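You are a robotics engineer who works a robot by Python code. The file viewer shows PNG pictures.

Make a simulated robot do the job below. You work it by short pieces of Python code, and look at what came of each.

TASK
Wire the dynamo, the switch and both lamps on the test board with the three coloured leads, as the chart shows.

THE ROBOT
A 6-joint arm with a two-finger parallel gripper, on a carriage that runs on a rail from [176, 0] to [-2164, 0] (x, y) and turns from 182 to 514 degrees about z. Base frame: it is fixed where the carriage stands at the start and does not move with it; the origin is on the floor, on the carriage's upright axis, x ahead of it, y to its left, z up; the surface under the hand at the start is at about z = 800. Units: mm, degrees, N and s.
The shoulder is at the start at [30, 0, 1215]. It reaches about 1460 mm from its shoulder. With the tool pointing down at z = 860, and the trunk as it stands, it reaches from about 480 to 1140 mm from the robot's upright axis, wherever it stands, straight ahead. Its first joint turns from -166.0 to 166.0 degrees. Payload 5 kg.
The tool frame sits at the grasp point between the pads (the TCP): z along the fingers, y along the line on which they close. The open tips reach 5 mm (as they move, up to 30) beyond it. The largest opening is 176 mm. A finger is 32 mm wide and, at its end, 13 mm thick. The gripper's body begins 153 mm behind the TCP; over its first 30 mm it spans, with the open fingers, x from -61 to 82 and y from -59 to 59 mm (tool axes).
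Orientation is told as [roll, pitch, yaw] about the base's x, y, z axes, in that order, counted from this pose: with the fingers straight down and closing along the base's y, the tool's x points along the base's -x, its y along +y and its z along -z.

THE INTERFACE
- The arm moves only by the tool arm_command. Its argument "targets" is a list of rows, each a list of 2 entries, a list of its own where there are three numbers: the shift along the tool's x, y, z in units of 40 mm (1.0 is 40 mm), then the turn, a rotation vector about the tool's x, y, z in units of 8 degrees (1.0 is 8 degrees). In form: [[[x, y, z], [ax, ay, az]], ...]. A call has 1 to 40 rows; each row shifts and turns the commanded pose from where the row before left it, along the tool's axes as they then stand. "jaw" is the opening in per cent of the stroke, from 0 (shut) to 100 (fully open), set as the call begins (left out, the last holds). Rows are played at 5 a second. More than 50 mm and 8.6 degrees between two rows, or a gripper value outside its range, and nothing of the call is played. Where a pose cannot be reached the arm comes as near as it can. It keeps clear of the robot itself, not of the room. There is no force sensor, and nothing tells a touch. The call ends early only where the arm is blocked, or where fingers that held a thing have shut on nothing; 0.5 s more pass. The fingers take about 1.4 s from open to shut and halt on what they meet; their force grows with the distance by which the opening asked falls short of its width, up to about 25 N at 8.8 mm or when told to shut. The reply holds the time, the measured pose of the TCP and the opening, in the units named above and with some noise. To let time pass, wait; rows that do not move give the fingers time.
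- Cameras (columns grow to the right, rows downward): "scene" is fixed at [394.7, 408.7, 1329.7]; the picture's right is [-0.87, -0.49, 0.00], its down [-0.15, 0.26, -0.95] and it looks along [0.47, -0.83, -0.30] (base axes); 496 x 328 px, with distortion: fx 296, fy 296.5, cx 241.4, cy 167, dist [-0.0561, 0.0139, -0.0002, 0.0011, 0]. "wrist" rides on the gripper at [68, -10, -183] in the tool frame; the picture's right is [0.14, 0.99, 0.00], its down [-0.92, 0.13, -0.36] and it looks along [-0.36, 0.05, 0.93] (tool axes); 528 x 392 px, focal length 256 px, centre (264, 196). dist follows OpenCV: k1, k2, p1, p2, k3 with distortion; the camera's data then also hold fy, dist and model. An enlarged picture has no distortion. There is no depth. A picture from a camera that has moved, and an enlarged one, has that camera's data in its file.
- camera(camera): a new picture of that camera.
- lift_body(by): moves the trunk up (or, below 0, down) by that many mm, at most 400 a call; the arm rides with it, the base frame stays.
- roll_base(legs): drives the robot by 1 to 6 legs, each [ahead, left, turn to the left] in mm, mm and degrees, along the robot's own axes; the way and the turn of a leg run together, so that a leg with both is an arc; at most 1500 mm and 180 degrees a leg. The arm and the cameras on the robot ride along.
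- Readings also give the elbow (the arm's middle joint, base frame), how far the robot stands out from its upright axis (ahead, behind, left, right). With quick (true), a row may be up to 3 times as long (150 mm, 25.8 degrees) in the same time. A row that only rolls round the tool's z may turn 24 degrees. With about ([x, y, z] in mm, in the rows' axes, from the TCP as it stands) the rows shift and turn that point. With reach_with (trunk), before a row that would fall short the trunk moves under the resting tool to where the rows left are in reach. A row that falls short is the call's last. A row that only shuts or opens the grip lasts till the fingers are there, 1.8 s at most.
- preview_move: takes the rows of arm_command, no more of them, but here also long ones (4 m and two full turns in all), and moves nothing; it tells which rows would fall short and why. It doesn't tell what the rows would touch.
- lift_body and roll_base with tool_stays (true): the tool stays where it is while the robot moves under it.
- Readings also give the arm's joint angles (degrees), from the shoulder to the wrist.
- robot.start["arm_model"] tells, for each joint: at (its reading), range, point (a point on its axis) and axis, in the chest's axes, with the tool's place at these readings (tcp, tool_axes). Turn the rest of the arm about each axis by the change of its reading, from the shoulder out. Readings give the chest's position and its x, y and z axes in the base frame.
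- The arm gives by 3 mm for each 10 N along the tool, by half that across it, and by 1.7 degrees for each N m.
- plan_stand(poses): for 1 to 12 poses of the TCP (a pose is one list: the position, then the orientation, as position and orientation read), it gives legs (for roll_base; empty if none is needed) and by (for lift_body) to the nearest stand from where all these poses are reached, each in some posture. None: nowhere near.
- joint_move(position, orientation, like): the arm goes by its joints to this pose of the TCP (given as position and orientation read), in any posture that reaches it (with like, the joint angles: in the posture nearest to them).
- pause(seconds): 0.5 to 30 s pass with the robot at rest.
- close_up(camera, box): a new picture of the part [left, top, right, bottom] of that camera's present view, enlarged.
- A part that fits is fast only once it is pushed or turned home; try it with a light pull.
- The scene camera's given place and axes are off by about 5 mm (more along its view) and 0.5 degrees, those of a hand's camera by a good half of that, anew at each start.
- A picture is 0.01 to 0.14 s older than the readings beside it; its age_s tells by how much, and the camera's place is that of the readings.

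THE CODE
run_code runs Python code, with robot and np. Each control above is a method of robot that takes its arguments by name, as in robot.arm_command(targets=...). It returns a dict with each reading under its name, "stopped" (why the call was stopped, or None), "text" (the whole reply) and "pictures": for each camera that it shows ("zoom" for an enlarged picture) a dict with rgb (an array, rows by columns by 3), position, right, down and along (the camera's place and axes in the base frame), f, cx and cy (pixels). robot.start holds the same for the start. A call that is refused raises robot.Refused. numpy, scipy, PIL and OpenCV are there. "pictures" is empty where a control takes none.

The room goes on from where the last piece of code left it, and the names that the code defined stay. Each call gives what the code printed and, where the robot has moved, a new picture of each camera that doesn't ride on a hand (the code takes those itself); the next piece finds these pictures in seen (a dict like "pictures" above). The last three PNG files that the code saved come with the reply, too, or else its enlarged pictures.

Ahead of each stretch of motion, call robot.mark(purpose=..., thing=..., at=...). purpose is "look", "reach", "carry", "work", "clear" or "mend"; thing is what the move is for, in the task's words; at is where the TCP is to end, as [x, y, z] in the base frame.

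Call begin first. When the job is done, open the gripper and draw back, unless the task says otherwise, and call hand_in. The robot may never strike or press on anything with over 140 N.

Request:
begin()

```text
The code runs in /workdir/runs/start0.
time: 0.0
position: [654.5, -157.5, 1371.4]
orientation: [0.0, 0.1, 0.0]
grip_width: 175.9
joint angles: [14.2, 13.1, 0.0, 98.8, 0.0, 68.1, -14.2]
elbow: [215.2, -47.8, 1837.7]
trunk travel left (down, up): [-182.0, 168.0]
robot x, y, heading: [-3.8, 0.0, 0.0]
stands out: [716.0, 2394.0, 362.0, 278.0]
chest position: [-0.3, 1.3, 1214.5]
chest axes: [[1.0, 0.0, 0.0], [0.0, 1.0, 0.0], [0.0, 0.0, 1.0]]
at 0 s; pictures: scene
```

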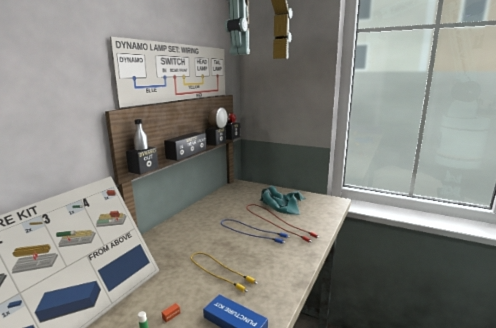

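```python
from PIL import Image
print(robot.start['arm_model'])
print(robot.start.keys())
def sv(p,name):
    Image.fromarray(p['rgb']).save(name)
r=robot.close_up(camera='scene',box=[100,28,240,120]); sv(r['pictures']['zoom'],'a.png'); print(r['text'])
r=robot.close_up(camera='scene',box=[115,95,255,188]); sv(r['pictures']['zoom'],'b.png')
r=robot.camera(camera='wrist'); sv(r['pictures']['wrist'],'c.png'); print({k:v for k,v in r['pictures']['wrist'].items() if k!='rgb'})
```

```text
{'at': [14.18, 13.14, 0.0, 98.78, -0.01, 68.07, -14.17], 'range': [[-164.0, 164.0], [-84.0, 118.0], [0.0, 0.0], [2.0, 147.0], [-164.0, 164.0], [-115.0, 115.0], [-172.0, 172.0]], 'point': [[30.0, 0.0, -178.0], [30.0, 0.0, 0.0], [73.0, -10.9, 189.8], [215.7, -46.9, 622.3], [367.4, -85.3, 607.9], [655.1, -158.0, 488.5], [655.1, -158.0, 418.5]], 'axis': [[0.0, 0.0, -1.0], [0.245, 0.9695, 0.0], [0.0, 0.0, 0.0], [0.245, 0.9695, 0.0], [0.8994, -0.2273, -0.3734], [0.245, 0.9695, -0.0001], [0.0001, -0.0001, -1.0]], 'slides': [False, False, False, False, False, False, False], 'tcp': [655.1, -158.0, 155.5], 'tool_axes': [[-1.0, 0.0002, -0.0001], [0.0002, 1.0, -0.0001], [0.0001, -0.0001, -1.0]]}
dict_keys(['stopped', 'text', 'time', 'position', 'orientation', 'grip_width', 'joint angles', 'elbow', 'trunk travel left (down, up)', 'robot x, y, heading', 'stands out', 'chest position', 'chest axes', 'pictures', 'arm_model'])
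3.41 times; it has an f, cx and cy of its own
{'position': array([ 587.7, -167.9, 1552.3]), 'right': array([-0.1373,  0.9905, -0.0016]), 'down': array([0.923 , 0.1286, 0.3628]), 'along': array([ 0.3595,  0.0483, -0.9319]), 'f': 256.1, 'cx': 264.0, 'cy': 196.0, 'age_s': 0.023}
at 0 s; pictures: a.png, b.png, c.png
```

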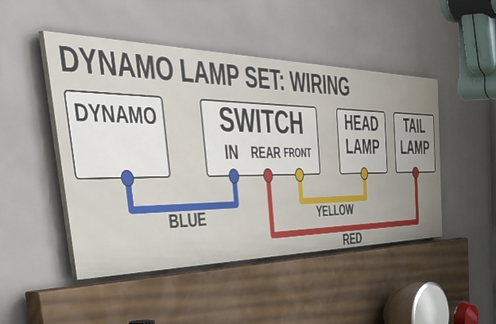

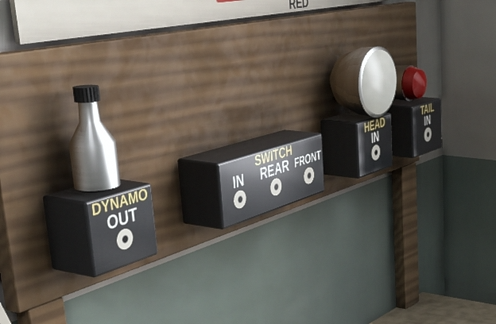

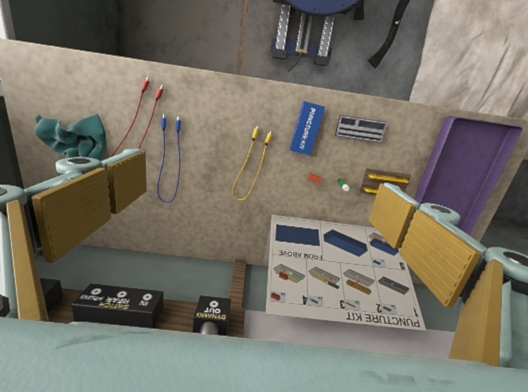

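```python
import cv2
P={}
def cu(cam,box,name):
    r=robot.close_up(camera=cam,box=box); p=r['pictures']['zoom']; P[name]=p; sv(p,name+'.png'); 
    print(name,p['rgb'].shape,{k:v for k,v in p.items() if k!='rgb'})
    return p
cu('wrist',[115,65,203,150],'w1')
cu('wrist',[220,115,308,205],'w2')
cu('scene',[250,205,333,260],'s1')
```

```text
w1 (392, 528, 3) {'position': array([ 587.7, -167.9, 1552.3]), 'right': array([-0.1373,  0.9905, -0.0016]), 'down': array([0.923 , 0.1286, 0.3628]), 'along': array([ 0.3595,  0.0483, -0.9319]), 'f': 1180.9, 'cx': 748.2, 'cy': 604.1, 'age_s': 0.023}
w2 (392, 528, 3) {'position': array([ 587.7, -167.9, 1552.3]), 'right': array([-0.1373,  0.9905, -0.0016]), 'down': array([0.923 , 0.1286, 0.3628]), 'along': array([ 0.3595,  0.0483, -0.9319]), 'f': 1115.3, 'cx': 264.0, 'cy': 352.8, 'age_s': 0.023}
s1 (324, 496, 3) {'position': array([ 394.7,  408.7, 1329.7]), 'right': array([-0.8719, -0.4897,  0.    ]), 'down': array([-0.1486,  0.2646, -0.9528]), 'along': array([ 0.4666, -0.8308, -0.3034]), 'f': 1721.2, 'cx': -46.0, 'cy': -221.2, 'age_s': 0.036}
at 0 s; pictures: w1.png, w2.png, s1.png
```

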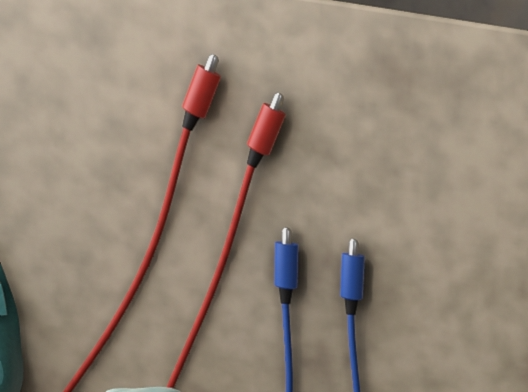

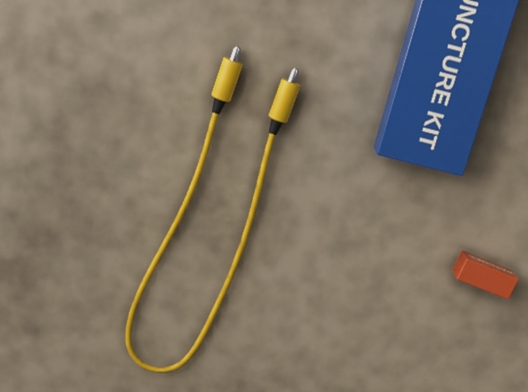

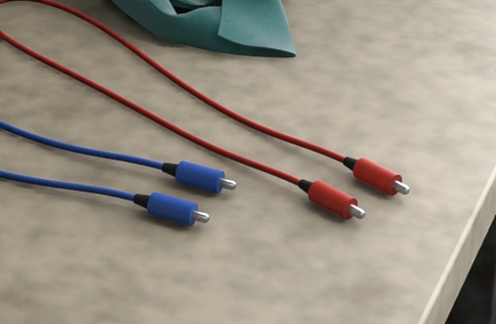

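```python
cu('scene',[185,245,268,300],'s2')
cu('scene',[130,125,213,180],'s3')
cu('scene',[175,105,258,160],'s4')
```

```text
s2 (324, 496, 3) {'position': array([ 394.7,  408.7, 1329.7]), 'right': array([-0.8719, -0.4897,  0.    ]), 'down': array([-0.1486,  0.2646, -0.9528]), 'along': array([ 0.4666, -0.8308, -0.3034]), 'f': 1700.2, 'cx': 335.3, 'cy': -449.2, 'age_s': 0.036}
s3 (324, 496, 3) {'position': array([ 394.7,  408.7, 1329.7]), 'right': array([-0.8719, -0.4897,  0.    ]), 'down': array([-0.1486,  0.2646, -0.9528]), 'along': array([ 0.4666, -0.8308, -0.3034]), 'f': 1731.9, 'cx': 660.4, 'cy': 247.6, 'age_s': 0.036}
s4 (324, 496, 3) {'position': array([ 394.7,  408.7, 1329.7]), 'right': array([-0.8719, -0.4897,  0.    ]), 'down': array([-0.1486,  0.2646, -0.9528]), 'along': array([ 0.4666, -0.8308, -0.3034]), 'f': 1737.4, 'cx': 395.1, 'cy': 365.2, 'age_s': 0.036}
at 0 s; pictures: s2.png, s3.png, s4.png
```

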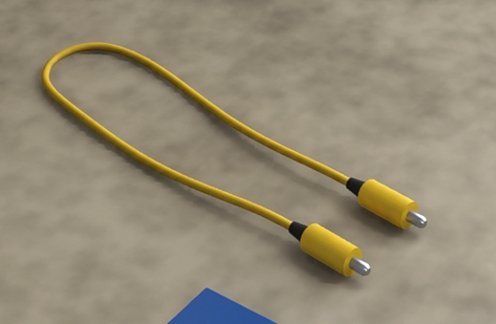

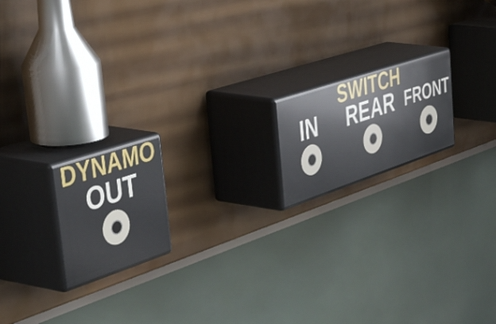

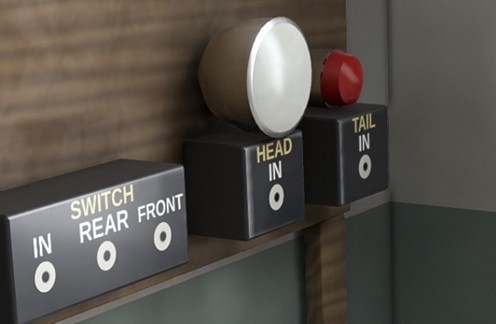

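```python
cu('wrist',[72,270,168,335],'w3')
cu('wrist',[165,275,253,340],'w4')
cu('wrist',[0,90,264,340],'w5')
```

```text
w3 (392, 528, 3) {'position': array([ 587.7, -167.9, 1552.3]), 'right': array([-0.1373,  0.9905, -0.0016]), 'down': array([0.923 , 0.1286, 0.3628]), 'along': array([ 0.3595,  0.0483, -0.9319]), 'f': 1408.4, 'cx': 1056.0, 'cy': -389.8, 'age_s': 0.023}
w4 (392, 528, 3) {'position': array([ 587.7, -167.9, 1552.3]), 'right': array([-0.1373,  0.9905, -0.0016]), 'down': array([0.923 , 0.1286, 0.3628]), 'along': array([ 0.3595,  0.0483, -0.9319]), 'f': 1536.4, 'cx': 594.0, 'cy': -473.0, 'age_s': 0.023}
w5 (392, 528, 3) {'position': array([ 587.7, -167.9, 1552.3]), 'right': array([-0.1373,  0.9905, -0.0016]), 'down': array([0.923 , 0.1286, 0.3628]), 'along': array([ 0.3595,  0.0483, -0.9319]), 'f': 401.5, 'cx': 414.0, 'cy': 166.2, 'age_s': 0.023}
at 0 s; pictures: w3.png, w4.png, w5.png
```

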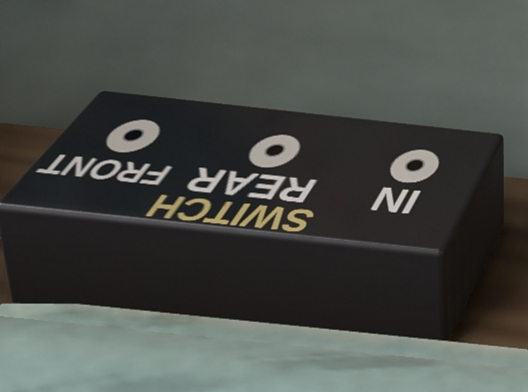

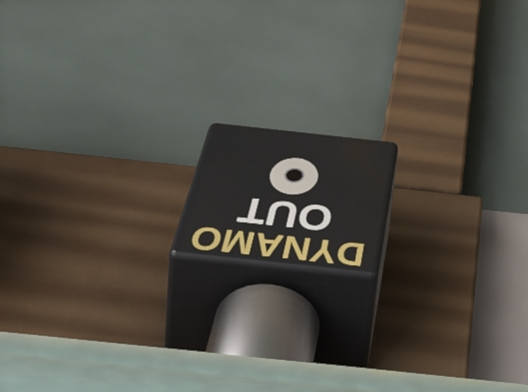

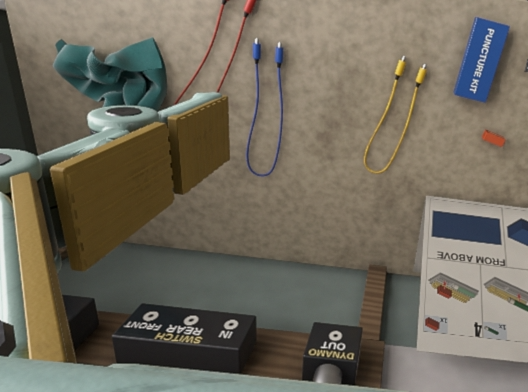

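```python
np.set_printoptions(precision=2,suppress=True)
def ray(p,u,v):
    if isinstance(p,str): p=P[p]
    d=p['along']+p['right']*(u-p['cx'])/p['f']+p['down']*(v-p['cy'])/p.get('fy',p['f'])
    return np.array(p['position'],float),d/np.linalg.norm(d)
def tri(*obs):
    A=np.zeros((3,3));b=np.zeros(3);R=[ray(*o) for o in obs]
    for o,d in R:
        M=np.eye(3)-np.outer(d,d);A+=M;b+=M@o
    x=np.linalg.solve(A,b)
    return x,[round(float(np.linalg.norm(np.cross(x-o,d))),1) for o,d in R]
def onz(p,u,v,z):
    o,d=ray(p,u,v);return o+d*(z-o[2])/d[2]
def proj(p,X):
    if isinstance(p,str): p=P[p]
    d=np.array(X)-p['position'];return np.array([p['cx']+p['f']*(d@p['right'])/(d@p['along']),p['cy']+p['f']*(d@p['down'])/(d@p['along'])])
print('dyn',tri(('s3',116.5,227),('w4',294,175.5)))
print('in',tri(('s3',311.5,160),('w3',415,165.5)))
print('rear',tri(('s3',373,139),('w3',274.5,150.5)))
print('front',tri(('s3',429,119.5),('w3',133,135)))
print('sw corners',tri(('s3',277,99),('w3',441,251)),tri(('s3',282,209),('w3',502,134)),tri(('s3',454,146),('w3',103,91)))
print('dyn corners',tri(('s3',55,163),('w4',377,275)),tri(('s3',159,133),('w4',173,252)),tri(('s3',171,251),('w4',213,124)),tri(('s3',67,291),('w4',398,143)))
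for n,a,b in [('red far tip',('s1',409,191),('w1',214,55)),('red far back',('s1',345,161),('w1',187,128)),
 ('red near tip',('s1',364,215),('w1',279,93)),('red near back',('s1',300,184),('w1',252,166)),
 ('blue far tip',('s1',236,186),('w1',286,228)),('blue far back',('s1',163,167),('w1',286,303)),
 ('blue near tip',('s1',209,219),('w1',354,239)),('blue near back',('s1',135,199),('w1',351,314)),
 ('yel far tip',('s2',427,224),('w2',237,47)),('yel far back',('s2',349,183),('w2',216,112)),
 ('yel near tip',('s2',370,271),('w2',295,68)),('yel near back',('s2',291,227),('w2',273,133))]:
    print(n,tri(a,b))
```

```text
dyn (array([1083.95, -224.97, 1056.82]), [1.9, 1.9])
in (array([1086.65, -388.98, 1055.58]), [2.9, 2.9])
rear (array([1087.6 , -451.13, 1055.12]), [3.2, 3.2])
front (array([1088.17, -513.  , 1054.98]), [3.7, 3.7])
sw corners (array([1085.73, -359.63, 1100.25]), [2.1, 2.1]) (array([1086.  , -358.93, 1031.83]), [3.0, 3.0]) (array([1088.87, -541.4 , 1030.15]), [3.8, 3.8])
dyn corners (array([1081.47, -184.96, 1102.75]), [0.5, 0.5]) (array([1086.03, -263.83, 1099.92]), [2.2, 2.2]) (array([1085.3 , -264.13, 1032.07]), [2.1, 2.1]) (array([1082.19, -184.92, 1033.31]), [1.1, 1.1])
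red far tip (array([ 587.59, -478.06,  805.69]), [5.3, 5.3])
red far back (array([ 629.73, -495.19,  804.26]), [5.8, 5.8])
red near tip (array([ 602.81, -441.34,  805.14]), [5.4, 5.4])
red near back (array([ 645.35, -458.09,  803.44]), [5.4, 5.4])
blue far tip (array([ 677.74, -438.64,  802.63]), [4.9, 4.9])
blue far back (array([ 723.07, -439.05,  801.63]), [5.2, 5.2])
blue near tip (array([ 678.44, -397.6 ,  802.89]), [4.9, 4.9])
blue near back (array([ 724.05, -399.28,  800.92]), [4.9, 4.9])
yel far tip (array([ 670.64, -174.64,  802.79]), [3.4, 3.4])
yel far back (array([ 714.89, -182.79,  802.19]), [4.1, 4.1])
yel near tip (array([ 678.75, -135.14,  802.88]), [3.5, 3.5])
yel near back (array([ 723.34, -143.23,  802.12]), [3.9, 3.9])
at 0 s; pictures: none, as the robot has not moved
```

```python
cu('scene',[212,0,307,63],'s5')
cu('wrist',[0,130,180,300],'w6')
cu('wrist',[350,170,528,330],'w7')
```

```text
s5 (324, 496, 3) {'position': array([ 394.7,  408.7, 1329.7]), 'right': array([-0.87, -0.49,  0.  ]), 'down': array([-0.15,  0.26, -0.95]), 'along': array([ 0.47, -0.83, -0.3 ]), 'f': 1469.2, 'cx': 156.8, 'cy': 843.2, 'age_s': 0.036}
w6 (392, 528, 3) {'position': array([ 587.7, -167.9, 1552.3]), 'right': array([-0.14,  0.99, -0.  ]), 'down': array([0.92, 0.13, 0.36]), 'along': array([ 0.36,  0.05, -0.93]), 'f': 590.5, 'cx': 608.8, 'cy': 152.2, 'age_s': 0.023}
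w7 (392, 528, 3) {'position': array([ 587.7, -167.9, 1552.3]), 'right': array([-0.14,  0.99, -0.  ]), 'down': array([0.92, 0.13, 0.36]), 'along': array([ 0.36,  0.05, -0.93]), 'f': 627.4, 'cx': -118.8, 'cy': 63.7, 'age_s': 0.023}
at 0 s; pictures: s5.png, w6.png, w7.png
```

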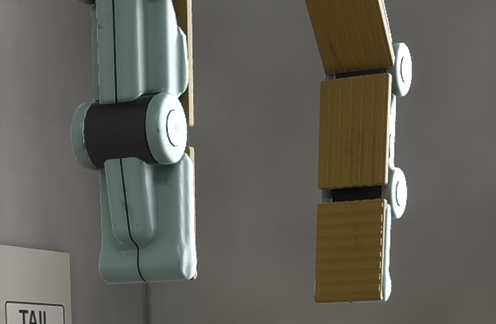

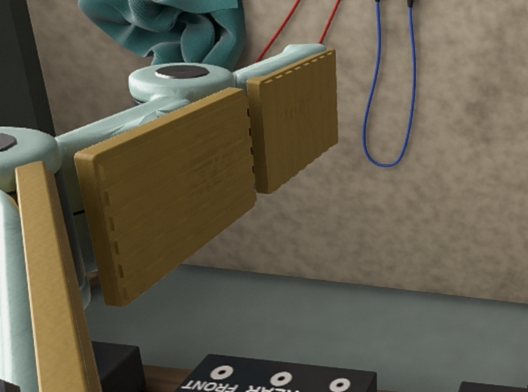

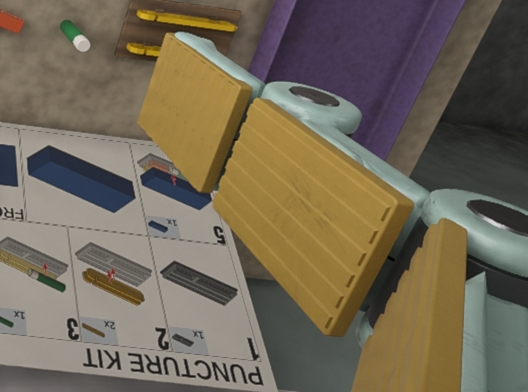

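```python
from scipy.spatial.transform import Rotation as Ro
R0=np.diag([-1.,1,-1])
def Rof(o): return Ro.from_euler('xyz',o,degrees=True).as_matrix()@R0
def rpy(R): return Ro.from_matrix(R@R0.T).as_euler('xyz',degrees=True)
st=robot.start
Rt=Rof(st['orientation']);pt=np.array(st['position'])
def onplane(p,u,v,x0,n):
    o,d=ray(p,u,v);n=np.array(n,float);return o+d*((np.array(x0)-o)@n)/(d@n)
for nm,s,pts in [('w6',-1,[(335,49),(338,143),(266,192),(260,83),(243,92),(254,202),(118,305),(92,157)]),('w7',1,[(168,35),(138,118),(203,191),(244,86),(256,101),(215,203),(330,335),(397,194)])]:
    for u,v in pts:
        X=onplane(nm,u,v,pt+Rt[:,1]*88*s,Rt[:,1]); print(nm,Rt.T@(X-pt))
print('cam',Rt.T@(P['w6']['position']-pt))
for u,v in [(314,300),(379,299),(382,204),(317,204)]:
    X=onplane('s5',u,v,pt-Rt[:,1]*88,Rt[:,1]); print('s5',Rt.T@(X-pt))
for n,u,v in [('front',163,237),('rear',106.5,255),('in',45.5,277),('head',276,197),('tail',365,166),('lamp top',281,17),('lamp bot',280,137),('lamp l',248,80),('lamp r',311,76),('hb tl',245,146),('hb tr',302,132),('hb br',304,220),('tail lamp tip',352,80),('tb tl',340,119),('tb tr',387,107)]:
    print(n,onplane('s4',u,v,[1088,0,0],[1,0,0]))
print('blue plug', [onz('w1',u,v,803) for u,v in [(286,228),(286,243),(286,289),(286,303),(275,265),(298,265)]])
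cu('scene',[100,90,183,145],'s6')
cu('scene',[195,95,245,145],'s7')
```

```text
w6 [ 19.93 -88.    -2.81]
w6 [-10.82 -88.    -2.71]
w6 [ -8.23 -88.   -45.12]
w6 [ 20.13 -88.   -43.98]
w6 [ 19.87 -88.   -51.01]
w6 [ -8.37 -88.   -50.57]
w6 [ -7.58 -88.   -93.37]
w6 [ 20.72 -88.   -92.82]
w7 [16.21 88.    7.75]
w7 [-14.33  88.     9.83]
w7 [-13.62  88.   -35.78]
w7 [ 17.65  88.   -36.18]
w7 [ 16.38  88.   -42.42]
w7 [-13.2   88.   -42.05]
w7 [-13.03  88.   -86.92]
w7 [ 18.45  88.   -85.95]
cam [  67.12  -10.4  -180.78]
s5 [-25.8  -88.     9.06]
s5 [  5.52 -88.     9.4 ]
s5 [  5.08 -88.   -29.5 ]
s5 [-25.69 -88.   -31.1 ]
front [1088.   -507.35 1057.66]
rear [1088.   -446.95 1058.38]
in [1088.   -387.17 1057.51]
head [1088.   -646.27 1058.98]
tail [1088.   -776.57 1059.8 ]
lamp top [1088.   -657.81 1188.89]
lamp bot [1088.   -653.29 1102.47]
lamp l [1088.   -613.52 1149.27]
lamp r [1088.   -697.3  1141.54]
hb tl [1088.   -607.59 1103.18]
hb tr [1088.   -683.48 1101.52]
hb br [1088.   -684.27 1034.05]
tail lamp tip [1088.   -757.24 1130.9 ]
tb tl [1088.   -738.62 1103.16]
tb tr [1088.   -812.36 1102.04]
blue plug [array([ 673.08, -440.14,  803.  ]), array([ 681.88, -440.17,  803.  ]), array([ 709.38, -440.26,  803.  ]), array([ 717.9 , -440.29,  803.  ]), array([ 695.87, -446.89,  803.  ]), array([ 693.93, -432.92,  803.  ])]
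s6 (324, 496, 3) {'position': array([ 394.7,  408.7, 1329.7]), 'right': array([-0.87, -0.49,  0.  ]), 'down': array([-0.15,  0.26, -0.95]), 'along': array([ 0.47, -0.83, -0.3 ]), 'f': 1710.6, 'cx': 833.2, 'cy': 451.7, 'age_s': 0.036}
s7 (324, 496, 3) {'position': array([ 394.7,  408.7, 1329.7]), 'right': array([-0.87, -0.49,  0.  ]), 'down': array([-0.15,  0.26, -0.95]), 'along': array([ 0.47, -0.83, -0.3 ]), 'f': 1910.2, 'cx': 386.7, 'cy': 466.1, 'age_s': 0.036}
at 0 s; pictures: s6.png, s7.png
```

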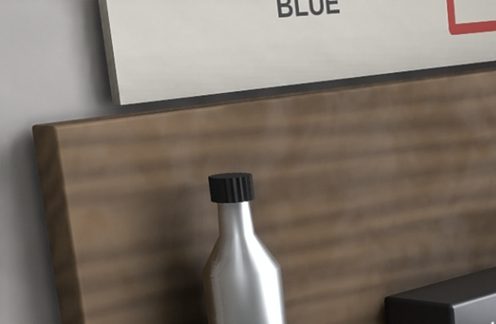

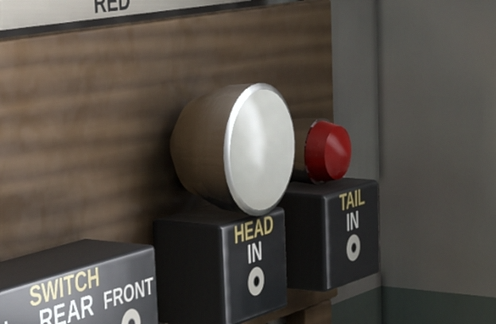

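```python
from scipy.optimize import least_squares
AM=st['arm_model']
def fk(q):
    R=np.eye(3);t=np.zeros(3);pts=[]
    for i in range(7):
        p=np.array(AM['point'][i]);pts.append(R@p+t)
        if i==2: continue
        a=np.array(AM['axis'][i]);a=a/np.linalg.norm(a)
        Ri=Ro.from_rotvec(a*np.radians(q[i]-AM['at'][i])).as_matrix()
        t=R@(p-Ri@p)+t;R=R@Ri
    return R@np.array(AM['tcp'])+t,R@np.array(AM['tool_axes']).T,pts
def ik(p,R,q0,chest):
    def f(x):
        q=np.insert(x,2,0);pp,RR,_=fk(q)
        return np.r_[pp+chest-p,300*Ro.from_matrix(RR@R.T).as_rotvec()]
    s=least_squares(f,np.delete(q0,2));return np.insert(s.x,2,0),np.linalg.norm(s.fun)
def Rh(h,a=12,roll=0):
    # pin heading h, tool leaning by a so that z points down and along the pin
    return Ro.from_euler('z',h,degrees=True).as_matrix()@Ro.from_euler('x',roll,degrees=True).as_matrix()@Ro.from_euler('y',-a,degrees=True).as_matrix()@R0
print(Rh(0),rpy(Rh(0)),rpy(Rh(180)))
poses=[('blueA',[710,-440,825],180),('yelA',[703,-181,825],169.5),('redA',[617,-490,825],158),('redB',[633,-453,825],158),('dyn',[1060,-225,1080],0),('in',[1060,-388,1080],0),('front',[1060,-510,1080],0),('head',[1060,-648,1080],0),('tail',[1062,-782,1080],0)]
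for ch in ([172,0,1215],[172,0,1335]):
  print(ch)
  for n,p,h in poses:
    q,e=ik(np.array(p),Rh(h),np.array([25,40,0,80,0,60,(150 if h else -25)]),np.array(ch));print(n,q,round(e,1))
print(robot.plan_stand(poses=[list(p)+list(rpy(Rh(h))) for n,p,h in poses])['text'])
w=robot.camera(camera='wrist')['pictures']['wrist'];P['w0']=w
print('table edge',onz('w0',0,39,797),onz('w0',400,100,797),'disc',onz('w0',312,14,200))
print('blue loop',onz('w5',262,175,799),'yel loop',onz('w5',376,171,799))
```

```text
[[-0.98  0.    0.21]
 [ 0.    1.    0.  ]
 [-0.21  0.   -0.98]] [  0. -12.   0.] [  0. -12. 180.]
[172, 0, 1215]
blueA [ 37.31  51.53   0.   110.34 -15.28  28.58 156.78] 0.0
yelA [ 18.78  48.11   0.   126.7   -5.84  17.15 177.47] 0.0
redA [ 47.11  50.79   0.   113.29 -11.12  27.25 165.28] 0.0
redB [ 44.04  50.3    0.   115.34 -10.31  25.87 167.68] 0.0
dyn [ 15.92  39.01   0.    93.66   5.58  35.91 -20.12] 0.0
in [ 26.19  43.34   0.    84.19   7.89  41.94 -31.58] 0.0
front [ 32.88  48.29   0.    73.27   8.64  48.64 -38.05] 0.0
head [ 39.4   56.51   0.    54.95   8.8   59.51 -43.28] 0.0
tail [ 44.68  76.3    0.     9.44   8.43  85.26 -44.68] 3.2
[172, 0, 1335]
blueA [ 37.31  61.61   0.   107.52 -19.98  21.65 161.96] 0.0
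yelA [ 18.78  59.78   0.   123.61 -11.49   8.65 183.25] 0.0
redA [ 47.11  61.11   0.   110.45 -14.98  19.96 169.49] 0.0
redB [ 44.04  60.8    0.   112.47 -14.31  18.41 171.99] 0.0
dyn [ 15.92  46.13   0.    96.59   7.49  25.92 -22.34] 0.0
in [ 26.19  49.86   0.    87.2    9.82  32.53 -34.  ] 0.0
front [ 32.88  54.22   0.    76.48  10.19  39.63 -40.2 ] 0.0
head [ 39.4   61.52   0.    58.91   9.82  50.65 -45.05] 0.0
tail [ 44.68  76.13   0.    24.34   8.88  71.14 -46.94] 0.0
legs: None
by: None
table edge [ 545.24 -856.97  797.  ] [545.72 203.9  797.  ] disc [221.6   -5.91 200.  ]
blue loop [ 939.91 -432.12  799.  ] yel loop [ 899.23 -203.57  799.  ]
at 0 s; pictures: scene
```

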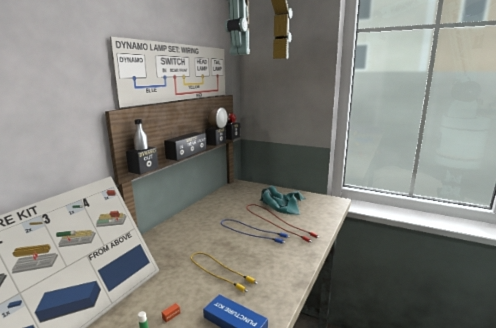

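```python
robot.mark(purpose='reach',thing='blue lead (stand for the test board)',at=[825,-158,1370])
r=robot.roll_base(legs=[[170,0,0]]);print(r['text'])
last=r
w=robot.camera(camera='wrist')['pictures']['wrist'];P['x0']=w;sv(w,'x0.png');print({k:v for k,v in w.items() if k!='rgb'})
```

```text
time: 1.7
position: [826.9, -159.3, 1370.1]
orientation: [0.0, 0.1, -0.1]
grip_width: 175.9
joint angles: [14.2, 13.2, 0.0, 98.8, 0.0, 68.1, -14.2]
elbow: [387.2, -47.9, 1835.6]
trunk travel left (down, up): [-182.0, 168.0]
robot x, y, heading: [174.1, 2.3, -0.4]
stands out: [716.0, 2565.0, 362.0, 278.0]
chest position: [170.1, 0.4, 1214.7]
chest axes: [[1.0, -0.0013, -0.0001], [0.0013, 1.0, 0.0], [0.0001, 0.0, 1.0]]
{'position': array([ 757.8, -168.7, 1553.1]), 'right': array([-0.14,  0.99, -0.  ]), 'down': array([0.92, 0.13, 0.36]), 'along': array([ 0.36,  0.05, -0.93]), 'f': 256.1, 'cx': 264.0, 'cy': 196.0, 'age_s': 0.04}
at 2 s; pictures: scene, x0.png
```

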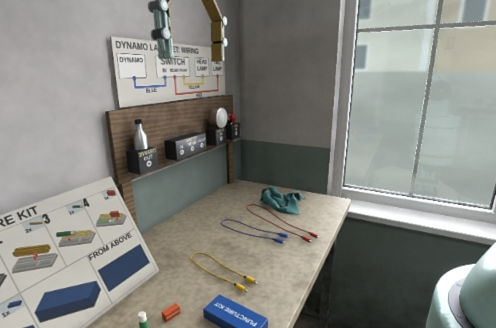

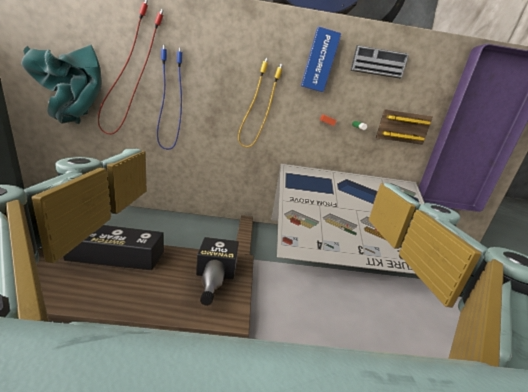

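```python
def cu(cam,box,name,show=True):
    r=robot.close_up(camera=cam,box=[int(round(b)) for b in box]); p=r['pictures']['zoom']; P[name]=p
    if show: sv(p,name+'.png')
    return p
cu('wrist',[110,0,210,75],'x1')
cu('wrist',[226,45,314,110],'x2')
cu('wrist',[100,210,250,320],'x3')
print([P[k]['position'] for k in ('x1','x2','x3')])
print(robot.preview_move(targets=[[[0,0,0],[0,0,0]]]))
```

```text
[array([ 757.8, -168.7, 1553.1]), array([ 757.8, -168.7, 1553.1]), array([ 757.8, -168.7, 1553.1])]
{'stopped': None, 'text': 'every row is in reach', 'every row is in reach': '', 'pictures': {}}
at 2 s; pictures: scene, x1.png, x2.png, x3.png
```

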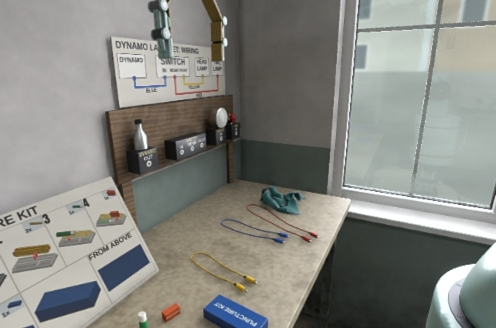

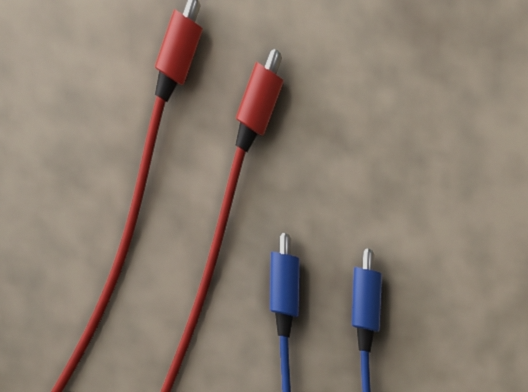

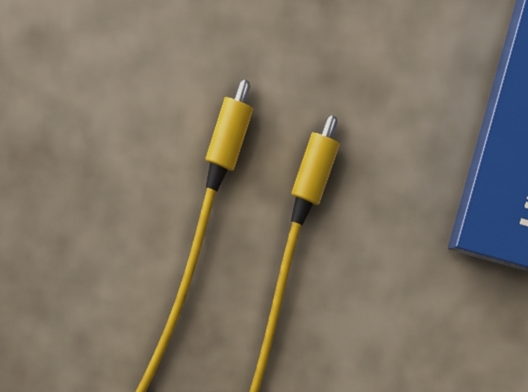

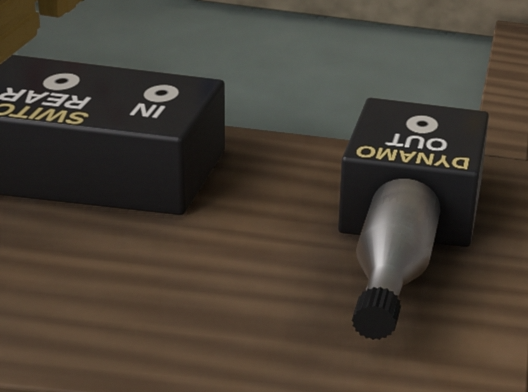

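```python
cu('scene',[140,0,240,66],'s8')
cu('wrist',[20,140,180,265],'x4')
cu('wrist',[345,175,520,310],'x5')
```

```text
at 2 s; pictures: s8.png, x4.png, x5.png
```

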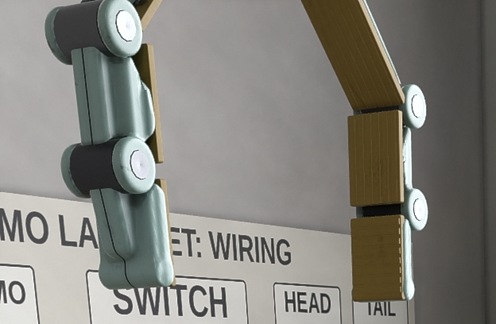

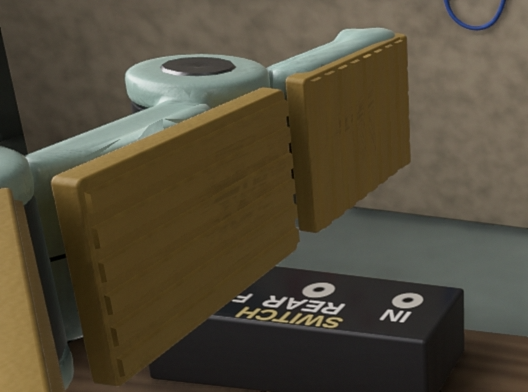

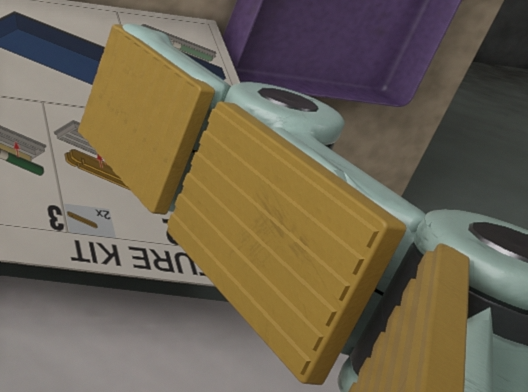

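```python
def Rc(p):
    M=np.array([p['right'],p['down'],p['along']]).T
    U,S,V=np.linalg.svd(M);return U@V
ang=np.radians(7.9);tl=np.radians(21.25)
rn=np.array([np.sin(ang),np.cos(ang),0]);an=np.array([-np.sin(tl)*np.cos(ang),np.sin(tl)*np.sin(ang),np.cos(tl)])
Mn=np.array([rn,np.cross(an,rn),an]).T; cn=np.array([68,-9.7,-183.])
def toolof(p):
    R=Rc(p)@Mn.T;return p['position']-R@cn,R
for k in ('w1','x1'):
    a,b=toolof(P[k]);print(a,rpy(b))
OBS=[]
def ob(n,*os,s=1.0):
    for o in os: OBS.append((n,o[0],o[1],o[2],s))
ob('dyn',('s3',116.5,227),('w4',294,175.5),('x3',422.5,124),s=.7)
ob('in',('s3',311.5,160),('w3',415,165.5),('x3',161.5,93),s=.7)
ob('rear',('s3',373,139),('w3',274.5,150.5),('x3',61,81),s=.7)
ob('front',('s3',429,119.5),('w3',133,135),s=.7)
ob('dtop',('s6',231,175),('x3',375,320),s=2)
ob('rAt',('s1',409,191),('w1',214,55),s=1.5);ob('rAb',('s1',345,161),('w1',187,128),('x1',162,99),s=1.5)
ob('rBt',('s1',364,215),('w1',279,93),('x1',276,49),s=1.5);ob('rBb',('s1',300,184),('w1',252,166),('x1',242,150),s=1.5)
ob('bAt',('s1',236,186),('w1',286,228),('x1',285,233),s=1.5);ob('bAb',('s1',163,167),('w1',286,303),('x1',284,336),s=1.5)
ob('bBt',('s1',209,219),('w1',354,239),('x1',369,249),s=1.5);ob('bBb',('s1',135,199),('w1',351,314),('x1',365,351),s=1.5)
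ob('yAt',('s2',427,224),('w2',237,47),('x2',246,80),s=1.5);ob('yAb',('s2',349,183),('w2',216,112),('x2',212,189),s=1.5)
ob('yBt',('s2',370,271),('w2',295,68),('x2',334,116),s=1.5);ob('yBb',('s2',291,227),('w2',273,133),('x2',297,223),s=1.5)
# pad corners: pic,u,v,side,xsign,edge index,halfopen,set
PAD=[('x4',406,36,-1,1,0,88,0),('x4',410,162,-1,-1,0,88,0),('x4',315,230,-1,-1,1,88,0),('x4',302,81,-1,1,1,88,0),('x4',283,93,-1,1,2,88,0),('x4',298,241,-1,-1,2,88,0),('x4',116,384,-1,-1,3,88,0),('x4',79,180,-1,1,3,88,0),
('x5',114,27,1,1,0,88,0),('x5',78,126,1,-1,0,88,0),('x5',155,212,1,-1,1,88,0),('x5',203,87,1,1,1,88,0),('x5',218,104,1,1,2,88,0),('x5',166,228,1,-1,2,88,0),('x5',304,383,1,-1,3,88,0),('x5',388,219,1,1,3,88,0)]
SPAD=[('s5','w1',314,301,-1,-1,0,88,0),('s5','w1',380,301,-1,1,0,88,0),('s5','w1',383,204,-1,1,1,88,0),('s5','w1',317,204,-1,-1,1,88,0),('s5','w1',319,188,-1,-1,2,88,0),('s5','w1',385,184,-1,1,2,88,0),
('s8','x1',353,300,-1,-1,0,88,0),('s8','x1',403,299,-1,1,0,88,0),('s8','x1',402,217,-1,1,1,88,0),('s8','x1',351,219,-1,-1,1,88,0),('s8','x1',349,116,-1,-1,3,88,0),('s8','x1',402,111,-1,1,3,88,0)]
def iss(k): return abs(P[k]['position'][1]-408.7)<.2
def key(k): return tuple(np.round(P[k]['position'],1))
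CAL={'w':np.zeros(6),'s':np.zeros(6),'n':{}}
def cam(k,C=None):
    C=C or CAL;p=P[k];R=p.setdefault('R',None)
    if R is None: R=p['R']=Rc(p)
    e=C['s'] if iss(k) else C['w']+C['n'].get(key(k),0)
    return p['position']+R@e[:3],R@cv2.Rodrigues(np.radians(e[3:]))[0]
def pj(k,X,C=None,cm=None):
    o,R=cm or cam(k,C);d=(np.array(X)-o)@R;p=P[k]
    return np.stack([p['cx']+p['f']*d[...,0]/d[...,2],p['cy']+p['f']*d[...,1]/d[...,2]],-1)
def ray(k,u,v):
    o,R=cam(k);p=P[k];d=R@np.array([(u-p['cx'])/p['f'],(v-p['cy'])/p['f'],1]);return o,d/np.linalg.norm(d)
def mount(C=None):
    e=(C or CAL)['w'];return cn+Mn@e[:3],Mn@cv2.Rodrigues(np.radians(e[3:]))[0]
def tool(k,C=None):
    o,R=cam(k,C);c,M=mount(C);Rt=R@M.T;return o-Rt@c,Rt
L={};PZ={}
def BA(verbose=True,extra=None):
    global CAL
    names=sorted({o[0] for o in OBS});names=[n for n in names if sum(o[0]==n for o in OBS)>1]
    keys=sorted({key(o[1]) for o in OBS if not iss(o[1])}|{key(s[1]) for s in SPAD})
    sets=sorted({p[-1] for p in PAD})
    x0=np.r_[CAL['w'],CAL['s'],np.zeros(6*len(keys)),np.concatenate([L[n] if n in L else tri(*[o[1:4] for o in OBS if o[0]==n])[0] for n in names]),15,43,50,93,np.array([[5 if s==0 else 25,0] for s in sets]).ravel()]
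    pics={o[1] for o in OBS}|{s[0] for s in SPAD}
    def un(x):
        C={'w':x[:6],'s':x[6:12],'n':{k:x[12+6*i:18+6*i] for i,k in enumerate(keys)}}
        j=12+6*len(keys);LL={n:x[j+3*i:j+3*i+3] for i,n in enumerate(names)};j+=3*len(names)
        return C,LL,x[j:j+4],{s:x[j+4+2*i:j+6+2*i] for i,s in enumerate(sets)}
    def f(x,lab=False):
        C,LL,pd,zs=un(x);r=[];lb=[]
        cms={k:cam(k,C) for k in pics}
        for n,k,u,v,s in OBS:
            if n in LL: r.append((pj(k,LL[n],cm=cms[k])-[u,v])/s);lb.append((n,k))
        m=mount(C)
        def pp(sd,sx,e,h,s): return np.array([sx*pd[0],sd*(h+zs[s][1]),zs[s][0]-(pd[e] if e else 0)])
        for k,u,v,sd,sx,e,h,s in PAD: r.append((pj(k,pp(sd,sx,e,h,s),cm=m)-[u,v])/3);lb.append(('pad',k))
        for k,kw,u,v,sd,sx,e,h,s in SPAD:
            t,R=tool(kw,C);r.append((pj(k,t+R@pp(sd,sx,e,h,s),cm=cms[k])-[u,v])/2.5);lb.append(('spad',k))
        if lab: return r,lb
        r+= [C['w']/[3,3,4,.3,.3,.3],C['s']/[5,5,8,.5,.5,.5]]+[v/[.6,.6,.6,.08,.08,.08] for v in C['n'].values()]+[[(zs[0][0]-4.5)/1]]+[[zs[s][1]/.5] for s in sets]
        if extra: r.append(extra(LL))
        return np.concatenate(r)
    s=least_squares(f,x0);C,LL,pd,zs=un(s.x);CAL=C;L.update(LL);PZ.update(zs)
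    sd=np.sqrt(np.diag(np.linalg.pinv(s.jac.T@s.jac)));Cs,Ls,_,zsd=un(sd)
    print('rms',np.sqrt(np.mean(s.fun**2)),'w',C['w'],Cs['w'],'\ns',C['s'],Cs['s'],'\npad',pd,zs,zsd)
    if verbose:
        for n in names:
            if not n.startswith('_'): print(n,LL[n],Ls[n])
    r,lb=f(s.x,True);print('big',[(l,np.round(a,1)) for a,l in zip(r,lb) if np.abs(a).max()>2.5])
BA()
```

```text
[ 655.8  -158.49 1369.32] [-0.09 -0.03 -0.01]
[ 825.77 -159.17 1370.08] [-0.04  0.01 -0.03]
rms 0.5205950272936546 w [ 1.43  3.37  4.95  0.13 -0.08 -0.06] [0.66 0.57 1.26 0.15 0.19 0.08] 
s [ 2.45 -0.49 -0.43  0.41  0.31  0.32] [1.81 3.01 3.2  0.23 0.15 0.16] 
pad [15.21 41.32 47.8  91.53] {0: array([4.37, 0.44])} {0: array([0.96, 0.4 ])}
bAb [ 719.95 -434.52  813.48] [1.95 2.77 4.07]
bAt [ 675.32 -434.06  813.78] [1.92 2.71 4.03]
bBb [ 721.08 -395.3   812.58] [1.93 2.58 3.99]
bBt [ 676.39 -394.02  813.48] [1.9  2.52 3.95]
dtop [1096.88 -220.43 1204.99] [2.5  1.6  2.17]
dyn [1070.3  -221.73 1069.65] [2.3  1.64 2.44]
front [1069.14 -498.15 1071.62] [2.91 3.05 3.  ]
in [1069.96 -379.69 1070.6 ] [2.53 2.25 2.68]
rAb [ 628.14 -490.49  814.29] [1.97 2.96 4.13]
rAt [ 586.58 -474.07  814.76] [2.04 2.96 4.11]
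rBb [ 643.57 -453.95  813.67] [1.94 2.78 4.06]
rBt [ 601.54 -437.63  814.6 ] [1.96 2.64 3.99]
rear [1069.81 -439.22 1070.95] [2.66 2.61 2.82]
yAb [ 713.27 -182.63  811.79] [1.88 1.89 3.68]
yAt [ 669.44 -174.22  811.85] [1.85 1.84 3.66]
yBb [ 721.71 -143.74  811.51] [1.89 1.85 3.66]
yBt [ 677.74 -135.06  811.88] [1.86 1.8  3.64]
big []
at 2 s; pictures: none, as the robot has not moved
```

```python
S={'x':np.array([825.6,-158.6,1370.0,0,0,0.])}   # commanded pose: x,y,z,heading,lean,roll
LOG=[]
def pose(x): return x[:3],Rh(*x[3:])
def rows_of(xs,x0=None):
    p,R=pose(S['x'] if x0 is None else x0);rows=[]
    for x in xs:
        p2,R2=pose(x)
        rows.append([(R.T@(p2-p)/40).tolist(),(np.degrees(Ro.from_matrix(R.T@R2).as_rotvec())/8).tolist()]);p,R=p2,R2
    return rows
def path(ctrl,v=40,w=8,ramp=3,x0=None):
    # smooth curve (clamped B-spline) through start..end guided by the inner control points
    from scipy.interpolate import BSpline
    c=np.array([S['x'] if x0 is None else x0]+[np.array(a,float) for a in ctrl]);k=min(2,len(c)-1)
    t=np.r_[[0]*k,np.linspace(0,1,len(c)-k+1),[1]*k];B=BSpline(t,c,k);u=np.linspace(0,1,400);X=B(u)
    d=np.diff(X,axis=0);ds=np.maximum(np.linalg.norm(d[:,:3],axis=1)/v,np.linalg.norm(d[:,3:],axis=1)/w)+1e-9;s=np.r_[0,np.cumsum(ds)]
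    n=1
    while True:
        i=np.arange(n);sp=np.minimum(1,np.minimum(i+1,n-i)/(ramp+0.))
        if sp.sum()>=s[-1]: break
        n+=1
    return list(B(np.interp(np.cumsum(sp)/sp.sum()*s[-1],s,u)))
def check(xs):
    q=np.array(last['joint angles']);ch=np.array([170,-.5,last['chest position'][2]]);Q=[];E=0
    for x in xs:
        q,e=ik(*pose(x),q,ch);Q.append(q);E=max(E,e)
    Q=np.array(Q);print(len(xs),'rows; q min',Q.min(0),'max',Q.max(0),'err',round(E,1),robot.preview_move(targets=rows_of(xs)[:40])['text'])
def play(xs,jaw=None):
    global last
    kw={} if jaw is None else {'jaw':jaw}
    r=robot.arm_command(targets=rows_of(xs),**kw);last=r;S['x']=np.array(xs[-1],float)
    p,R=pose(S['x']);dp=np.array(r['position'])-p;dr=np.degrees(Ro.from_matrix(Rof(r['orientation'])@R.T).as_rotvec())
    LOG.append((S['x'].copy(),dp,dr))
    print('t',r['time'],'stopped',r['stopped'],'cmd',S['x'],'dp',dp,'dr',dr,'grip',r['grip_width'],'q',r['joint angles'],'chest z',r['chest position'][2])
    if r['stopped']: print(r['text'])
    return r
def shot(name,show=True):
    w=robot.camera(camera='wrist')['pictures']['wrist'];P[name]=w
    if show: sv(w,name+'.png')
    t,R=toolof(w);p,Rr=pose(S['x']);print(name,'cam-tool minus cmd',t-p,np.degrees(Ro.from_matrix(R@Rr.T).as_rotvec()))
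    return w
tgt=[727,-434,905,-180.5,12,0]
xs=path([tgt]);check(xs)
robot.mark(purpose='reach',thing='blue lead, first plug',at=tgt[:3])
r=play(xs,jaw=16);print(r['pictures'].keys())
shot('a0')
```

```text
25 rows; q min [ 14.57  13.25   0.    99.51 -15.72  34.13 -11.98] max [ 36.05  45.62   0.   117.24   0.07  67.07 154.8 ] err 0.0 every row is in reach
t 7.2 stopped None cmd [ 727.  -434.   905.  -180.5   12.     0. ] dp [1.7 0.7 0.2] dr [ 0.39  0.2  -0.18] grip 28.0 q [36.1, 45.7, 0.0, 108.9, -11.6, 36.1, 154.5] chest z 1214.8
dict_keys([])
a0 cam-tool minus cmd [2.22 0.38 1.17] [ 0.28  0.15 -0.08]
at 7 s; pictures: scene, a0.png
```

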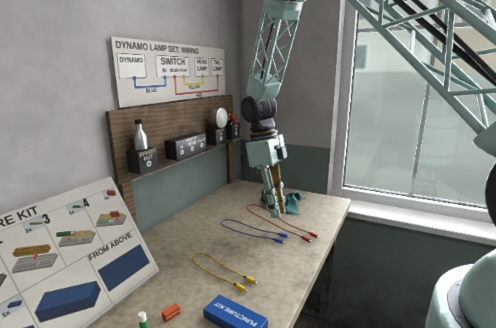

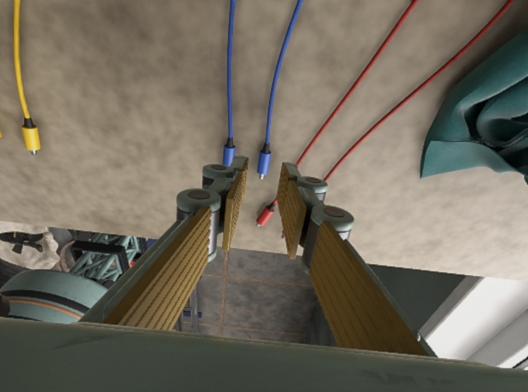

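```python
cu('wrist',[205,135,335,232],'a1')
cu('wrist',[0,100,88,165],'a2')
cu('scene',[238,183,328,245],'s9')
```

```text
at 7 s; pictures: a1.png, a2.png, s9.png
```

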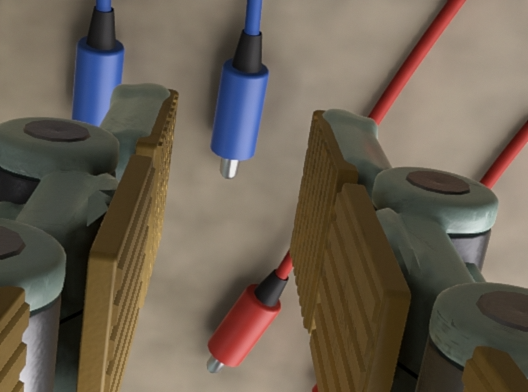

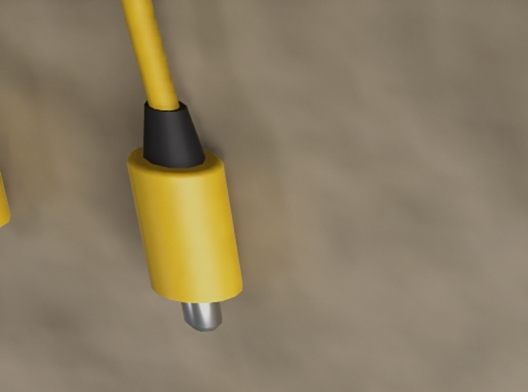

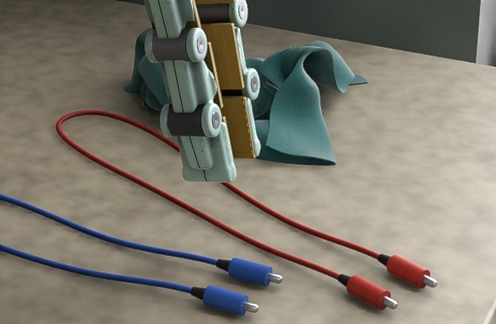

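```python
ob('yAb',('a2',165.5,104.5),s=2);ob('yAt',('a2',204,326),s=3);ob('bAb',('a1',253,33),s=1.5);ob('bAt',('a1',229,176),s=2);ob('bBb',('a1',104,10),s=1.5);ob('rBb',('a1',282,274),s=1.5);ob('rBt',('a1',212,369),s=2)
PAD+=[('a1',178,93,-1,1,0,14,1),('a1',314,112,1,1,0,14,1),('a1',291,247,1,-1,0,14,1),('a1',306,329,1,-1,1,14,1),('a1',343,185,1,1,2,14,1),('a1',155,158,-1,1,2,14,1),('a1',112,260,-1,1,3,14,1),('a1',388,292,1,1,3,14,1)]
SPAD+=[('s9','a1',252,158,1,-1,0,14,1),('s9','a1',244,96,1,-1,1,14,1),('s9','a1',243,88,1,-1,2,14,1),('s9','a1',234,25,1,-1,3,14,1)]
BA()
print(tool('a1'))
cu('scene',[262,190,300,224],'s10')
```

```text
rms 0.7707827725711721 w [ 0.9   2.47  4.81 -0.2   0.07 -0.12] [0.33 0.44 1.13 0.08 0.09 0.08] 
s [ 3.41 -1.52 -4.24  0.19  0.05  0.68] [1.66 2.56 1.55 0.17 0.11 0.08] 
pad [15.25 41.35 48.01 91.82] {0: array([4.69, 0.65]), 1: array([28.28,  1.54])} {0: array([0.95, 0.34]), 1: array([1.13, 0.18])}
bAb [ 724.72 -435.12  806.76] [0.76 0.72 1.75]
bAt [ 679.95 -434.42  806.77] [0.8  0.77 1.72]
bBb [ 725.56 -395.23  806.62] [0.74 0.69 1.68]
bBt [ 680.84 -394.07  806.89] [0.84 0.99 1.92]
dtop [1100.84 -219.27 1205.19] [1.65 1.22 1.73]
dyn [1075.27 -220.31 1068.58] [0.92 0.83 1.47]
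front [1075.57 -499.22 1068.61] [1.35 1.3  1.89]
in [1075.64 -379.51 1068.49] [1.02 0.95 1.64]
rAb [ 632.43 -491.5   806.79] [0.88 1.14 2.03]
rAt [ 590.43 -474.96  807.27] [1.01 1.47 2.12]
rBb [ 647.92 -454.66  806.42] [0.83 0.77 1.68]
rBt [ 605.69 -438.23  806.63] [0.86 0.81 1.67]
rear [1075.8  -439.61 1068.42] [1.11 1.07 1.74]
yAb [ 717.47 -181.27  806.27] [0.77 0.79 1.46]
yAt [ 673.52 -172.56  806.58] [0.82 0.78 1.48]
yBb [ 725.98 -141.84  806.64] [0.89 0.87 1.69]
yBt [ 681.68 -133.23  806.8 ] [0.89 0.86 1.66]
big [(('pad', 'a1'), array([-2.5, -1. ])), (('pad', 'a1'), array([3.8, 0.2])), (('pad', 'a1'), array([-4. ,  0.5]))]
(array([ 728.62, -433.77,  906.56]), array([[ 0.98, -0.01, -0.21],
       [-0.01, -1.  ,  0.01],
       [-0.21, -0.01, -0.98]]))
at 7 s; pictures: s10.png
```

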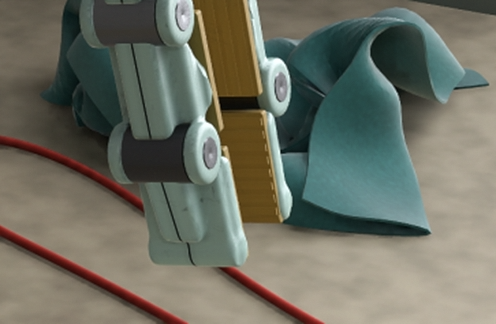

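```python
def plugpts(tip,d,parts=None):
    d=np.array(d,float);d/=np.linalg.norm(d);a=np.cross(d,[0,0,1.]);a/=np.linalg.norm(a);b=np.cross(d,a)
    t=np.linspace(0,2*np.pi,48);c=np.outer(np.cos(t),a)+np.outer(np.sin(t),b)
    return [np.vstack([tip-d*s+c*r for s,r in part]) for part in (parts or PLUG)]
PLUG=[[(0,1.4),(2,2.5),(10,2.5)],[(10,7),(36,7)],[(36,4.2),(45,2.8)]]
def draw(k,plugs,name,sc=2,pts=(),crop=None):
    im=cv2.resize(P[k]['rgb'],None,fx=sc,fy=sc,interpolation=cv2.INTER_CUBIC).copy()
    for tip,d in plugs:
        for X in plugpts(np.array(tip),d):
            h=cv2.convexHull(np.round(((pj(k,X))*sc-.5)*8).astype(np.int32));cv2.polylines(im,[h],True,(0,255,0),1,cv2.LINE_AA,3)
    for X in pts:
        u=np.round(pj(k,X)*sc).astype(int);cv2.drawMarker(im,(int(u[0]),int(u[1])),(255,0,255),cv2.MARKER_CROSS,10,1)
    if crop: im=im[crop[1]*sc:crop[3]*sc,crop[0]*sc:crop[2]*sc]
    Image.fromarray(im).save(name)
pl=[(L[n+'t'],L[n+'t']-L[n+'b']) for n in ('bA','bB','rA','rB','yA','yB')]
draw('a1',pl[:4],'o1.png');draw('x2',pl[4:],'o2.png',3,crop=[170,60,370,240]);draw('s2',pl[4:],'o3.png',3,crop=[270,160,450,290])
```

```text
at 7 s; pictures: o1.png, o2.png, o3.png
```

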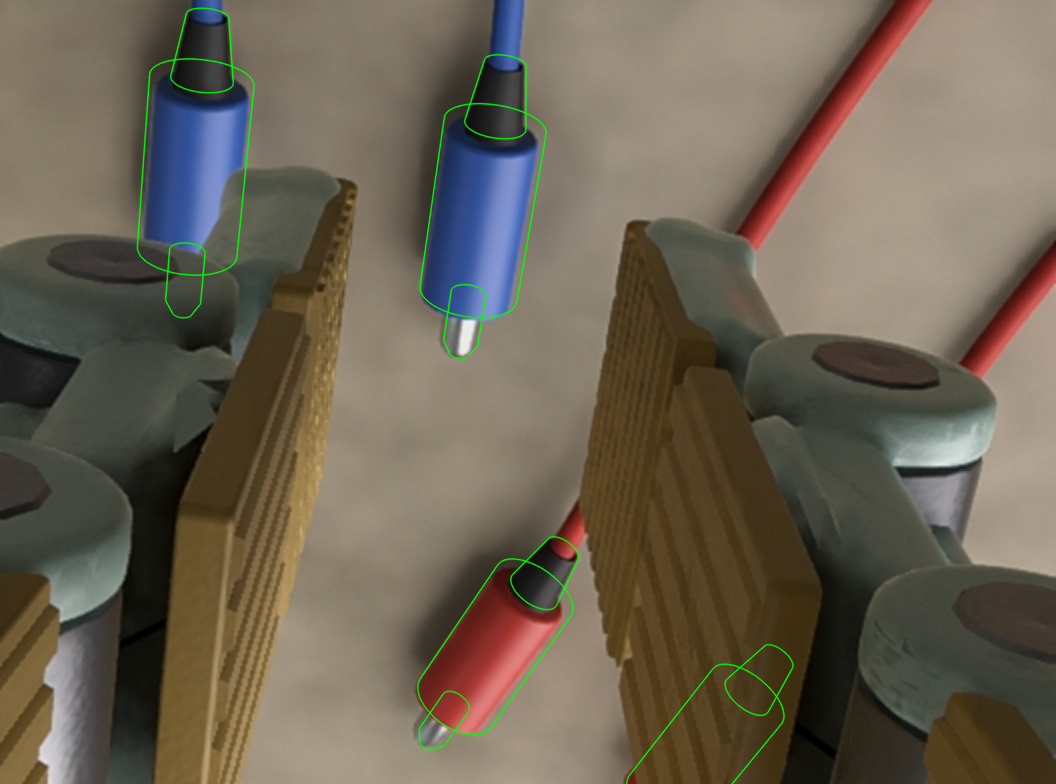

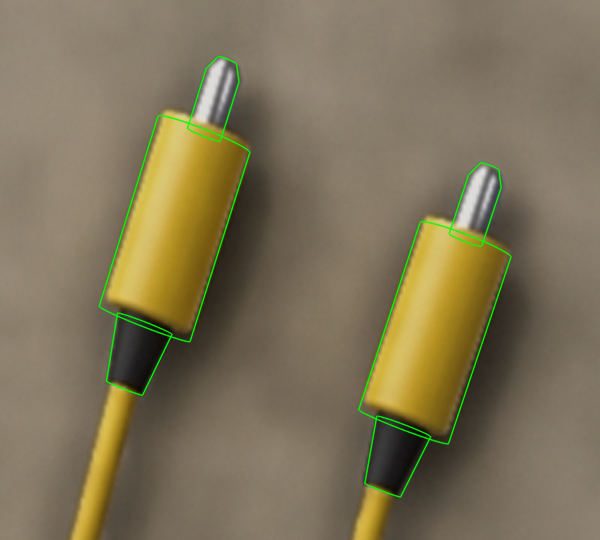

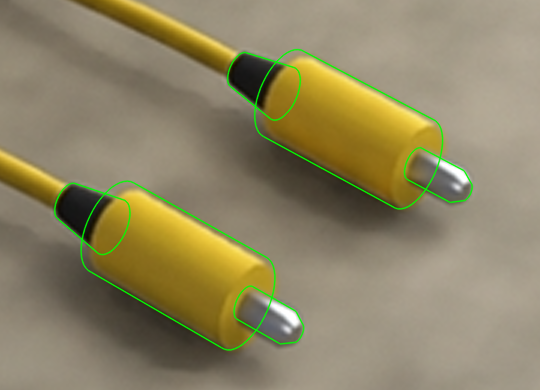

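```python
PLUG=[[(0,1.3),(2,2.3),(9.3,2.3)],[(9.3,6.4),(35,6.4)],[(35,4.1),(44.7,2.8)]]
def grasp_pose(tip,h,a=10,back=5,roll=0,zt=800,clear=1.0):
    d=np.array([np.cos(np.radians(h)),np.sin(np.radians(h)),0]);R=Rh(h,a,roll)
    c=np.array(tip,float)-d*(9.3+back+16*np.cos(np.radians(a)));c[2]=zt+clear+16*np.sin(np.radians(a))+15*abs(np.sin(np.radians(roll)))
    return np.r_[c-R[:,2]*29.5,h,a,roll]
g=grasp_pose(L['bAt'],-180.9);print(g)
g[:3]-=[1.6,0.35,1.4]
robot.mark(purpose='reach',thing='blue lead, first plug',at=g[:3].tolist())
play(path([g],v=20))
shot('b0',False)
cu('wrist',[215,140,320,240],'b1')
cu('scene',[255,212,310,250],'s11')
t,R=tool('b1');print(t)
```

```text
[ 715.13 -434.97  832.83 -180.9    10.      0.  ]
t 8.8 stopped None cmd [ 713.53 -435.32  831.43 -180.9    10.      0.  ] dp [ 0.37 -0.58  0.27] dr [ 0.3  -0.   -0.05] grip 28.0 q [37.4, 50.6, 0.0, 111.4, -13.0, 26.9, 155.4] chest z 1214.8
b0 cam-tool minus cmd [ 0.07 -2.13 -0.77] [0.14 0.11 0.  ]
[ 713.59 -437.45  830.66]
at 9 s; pictures: scene, b1.png, s11.png
```

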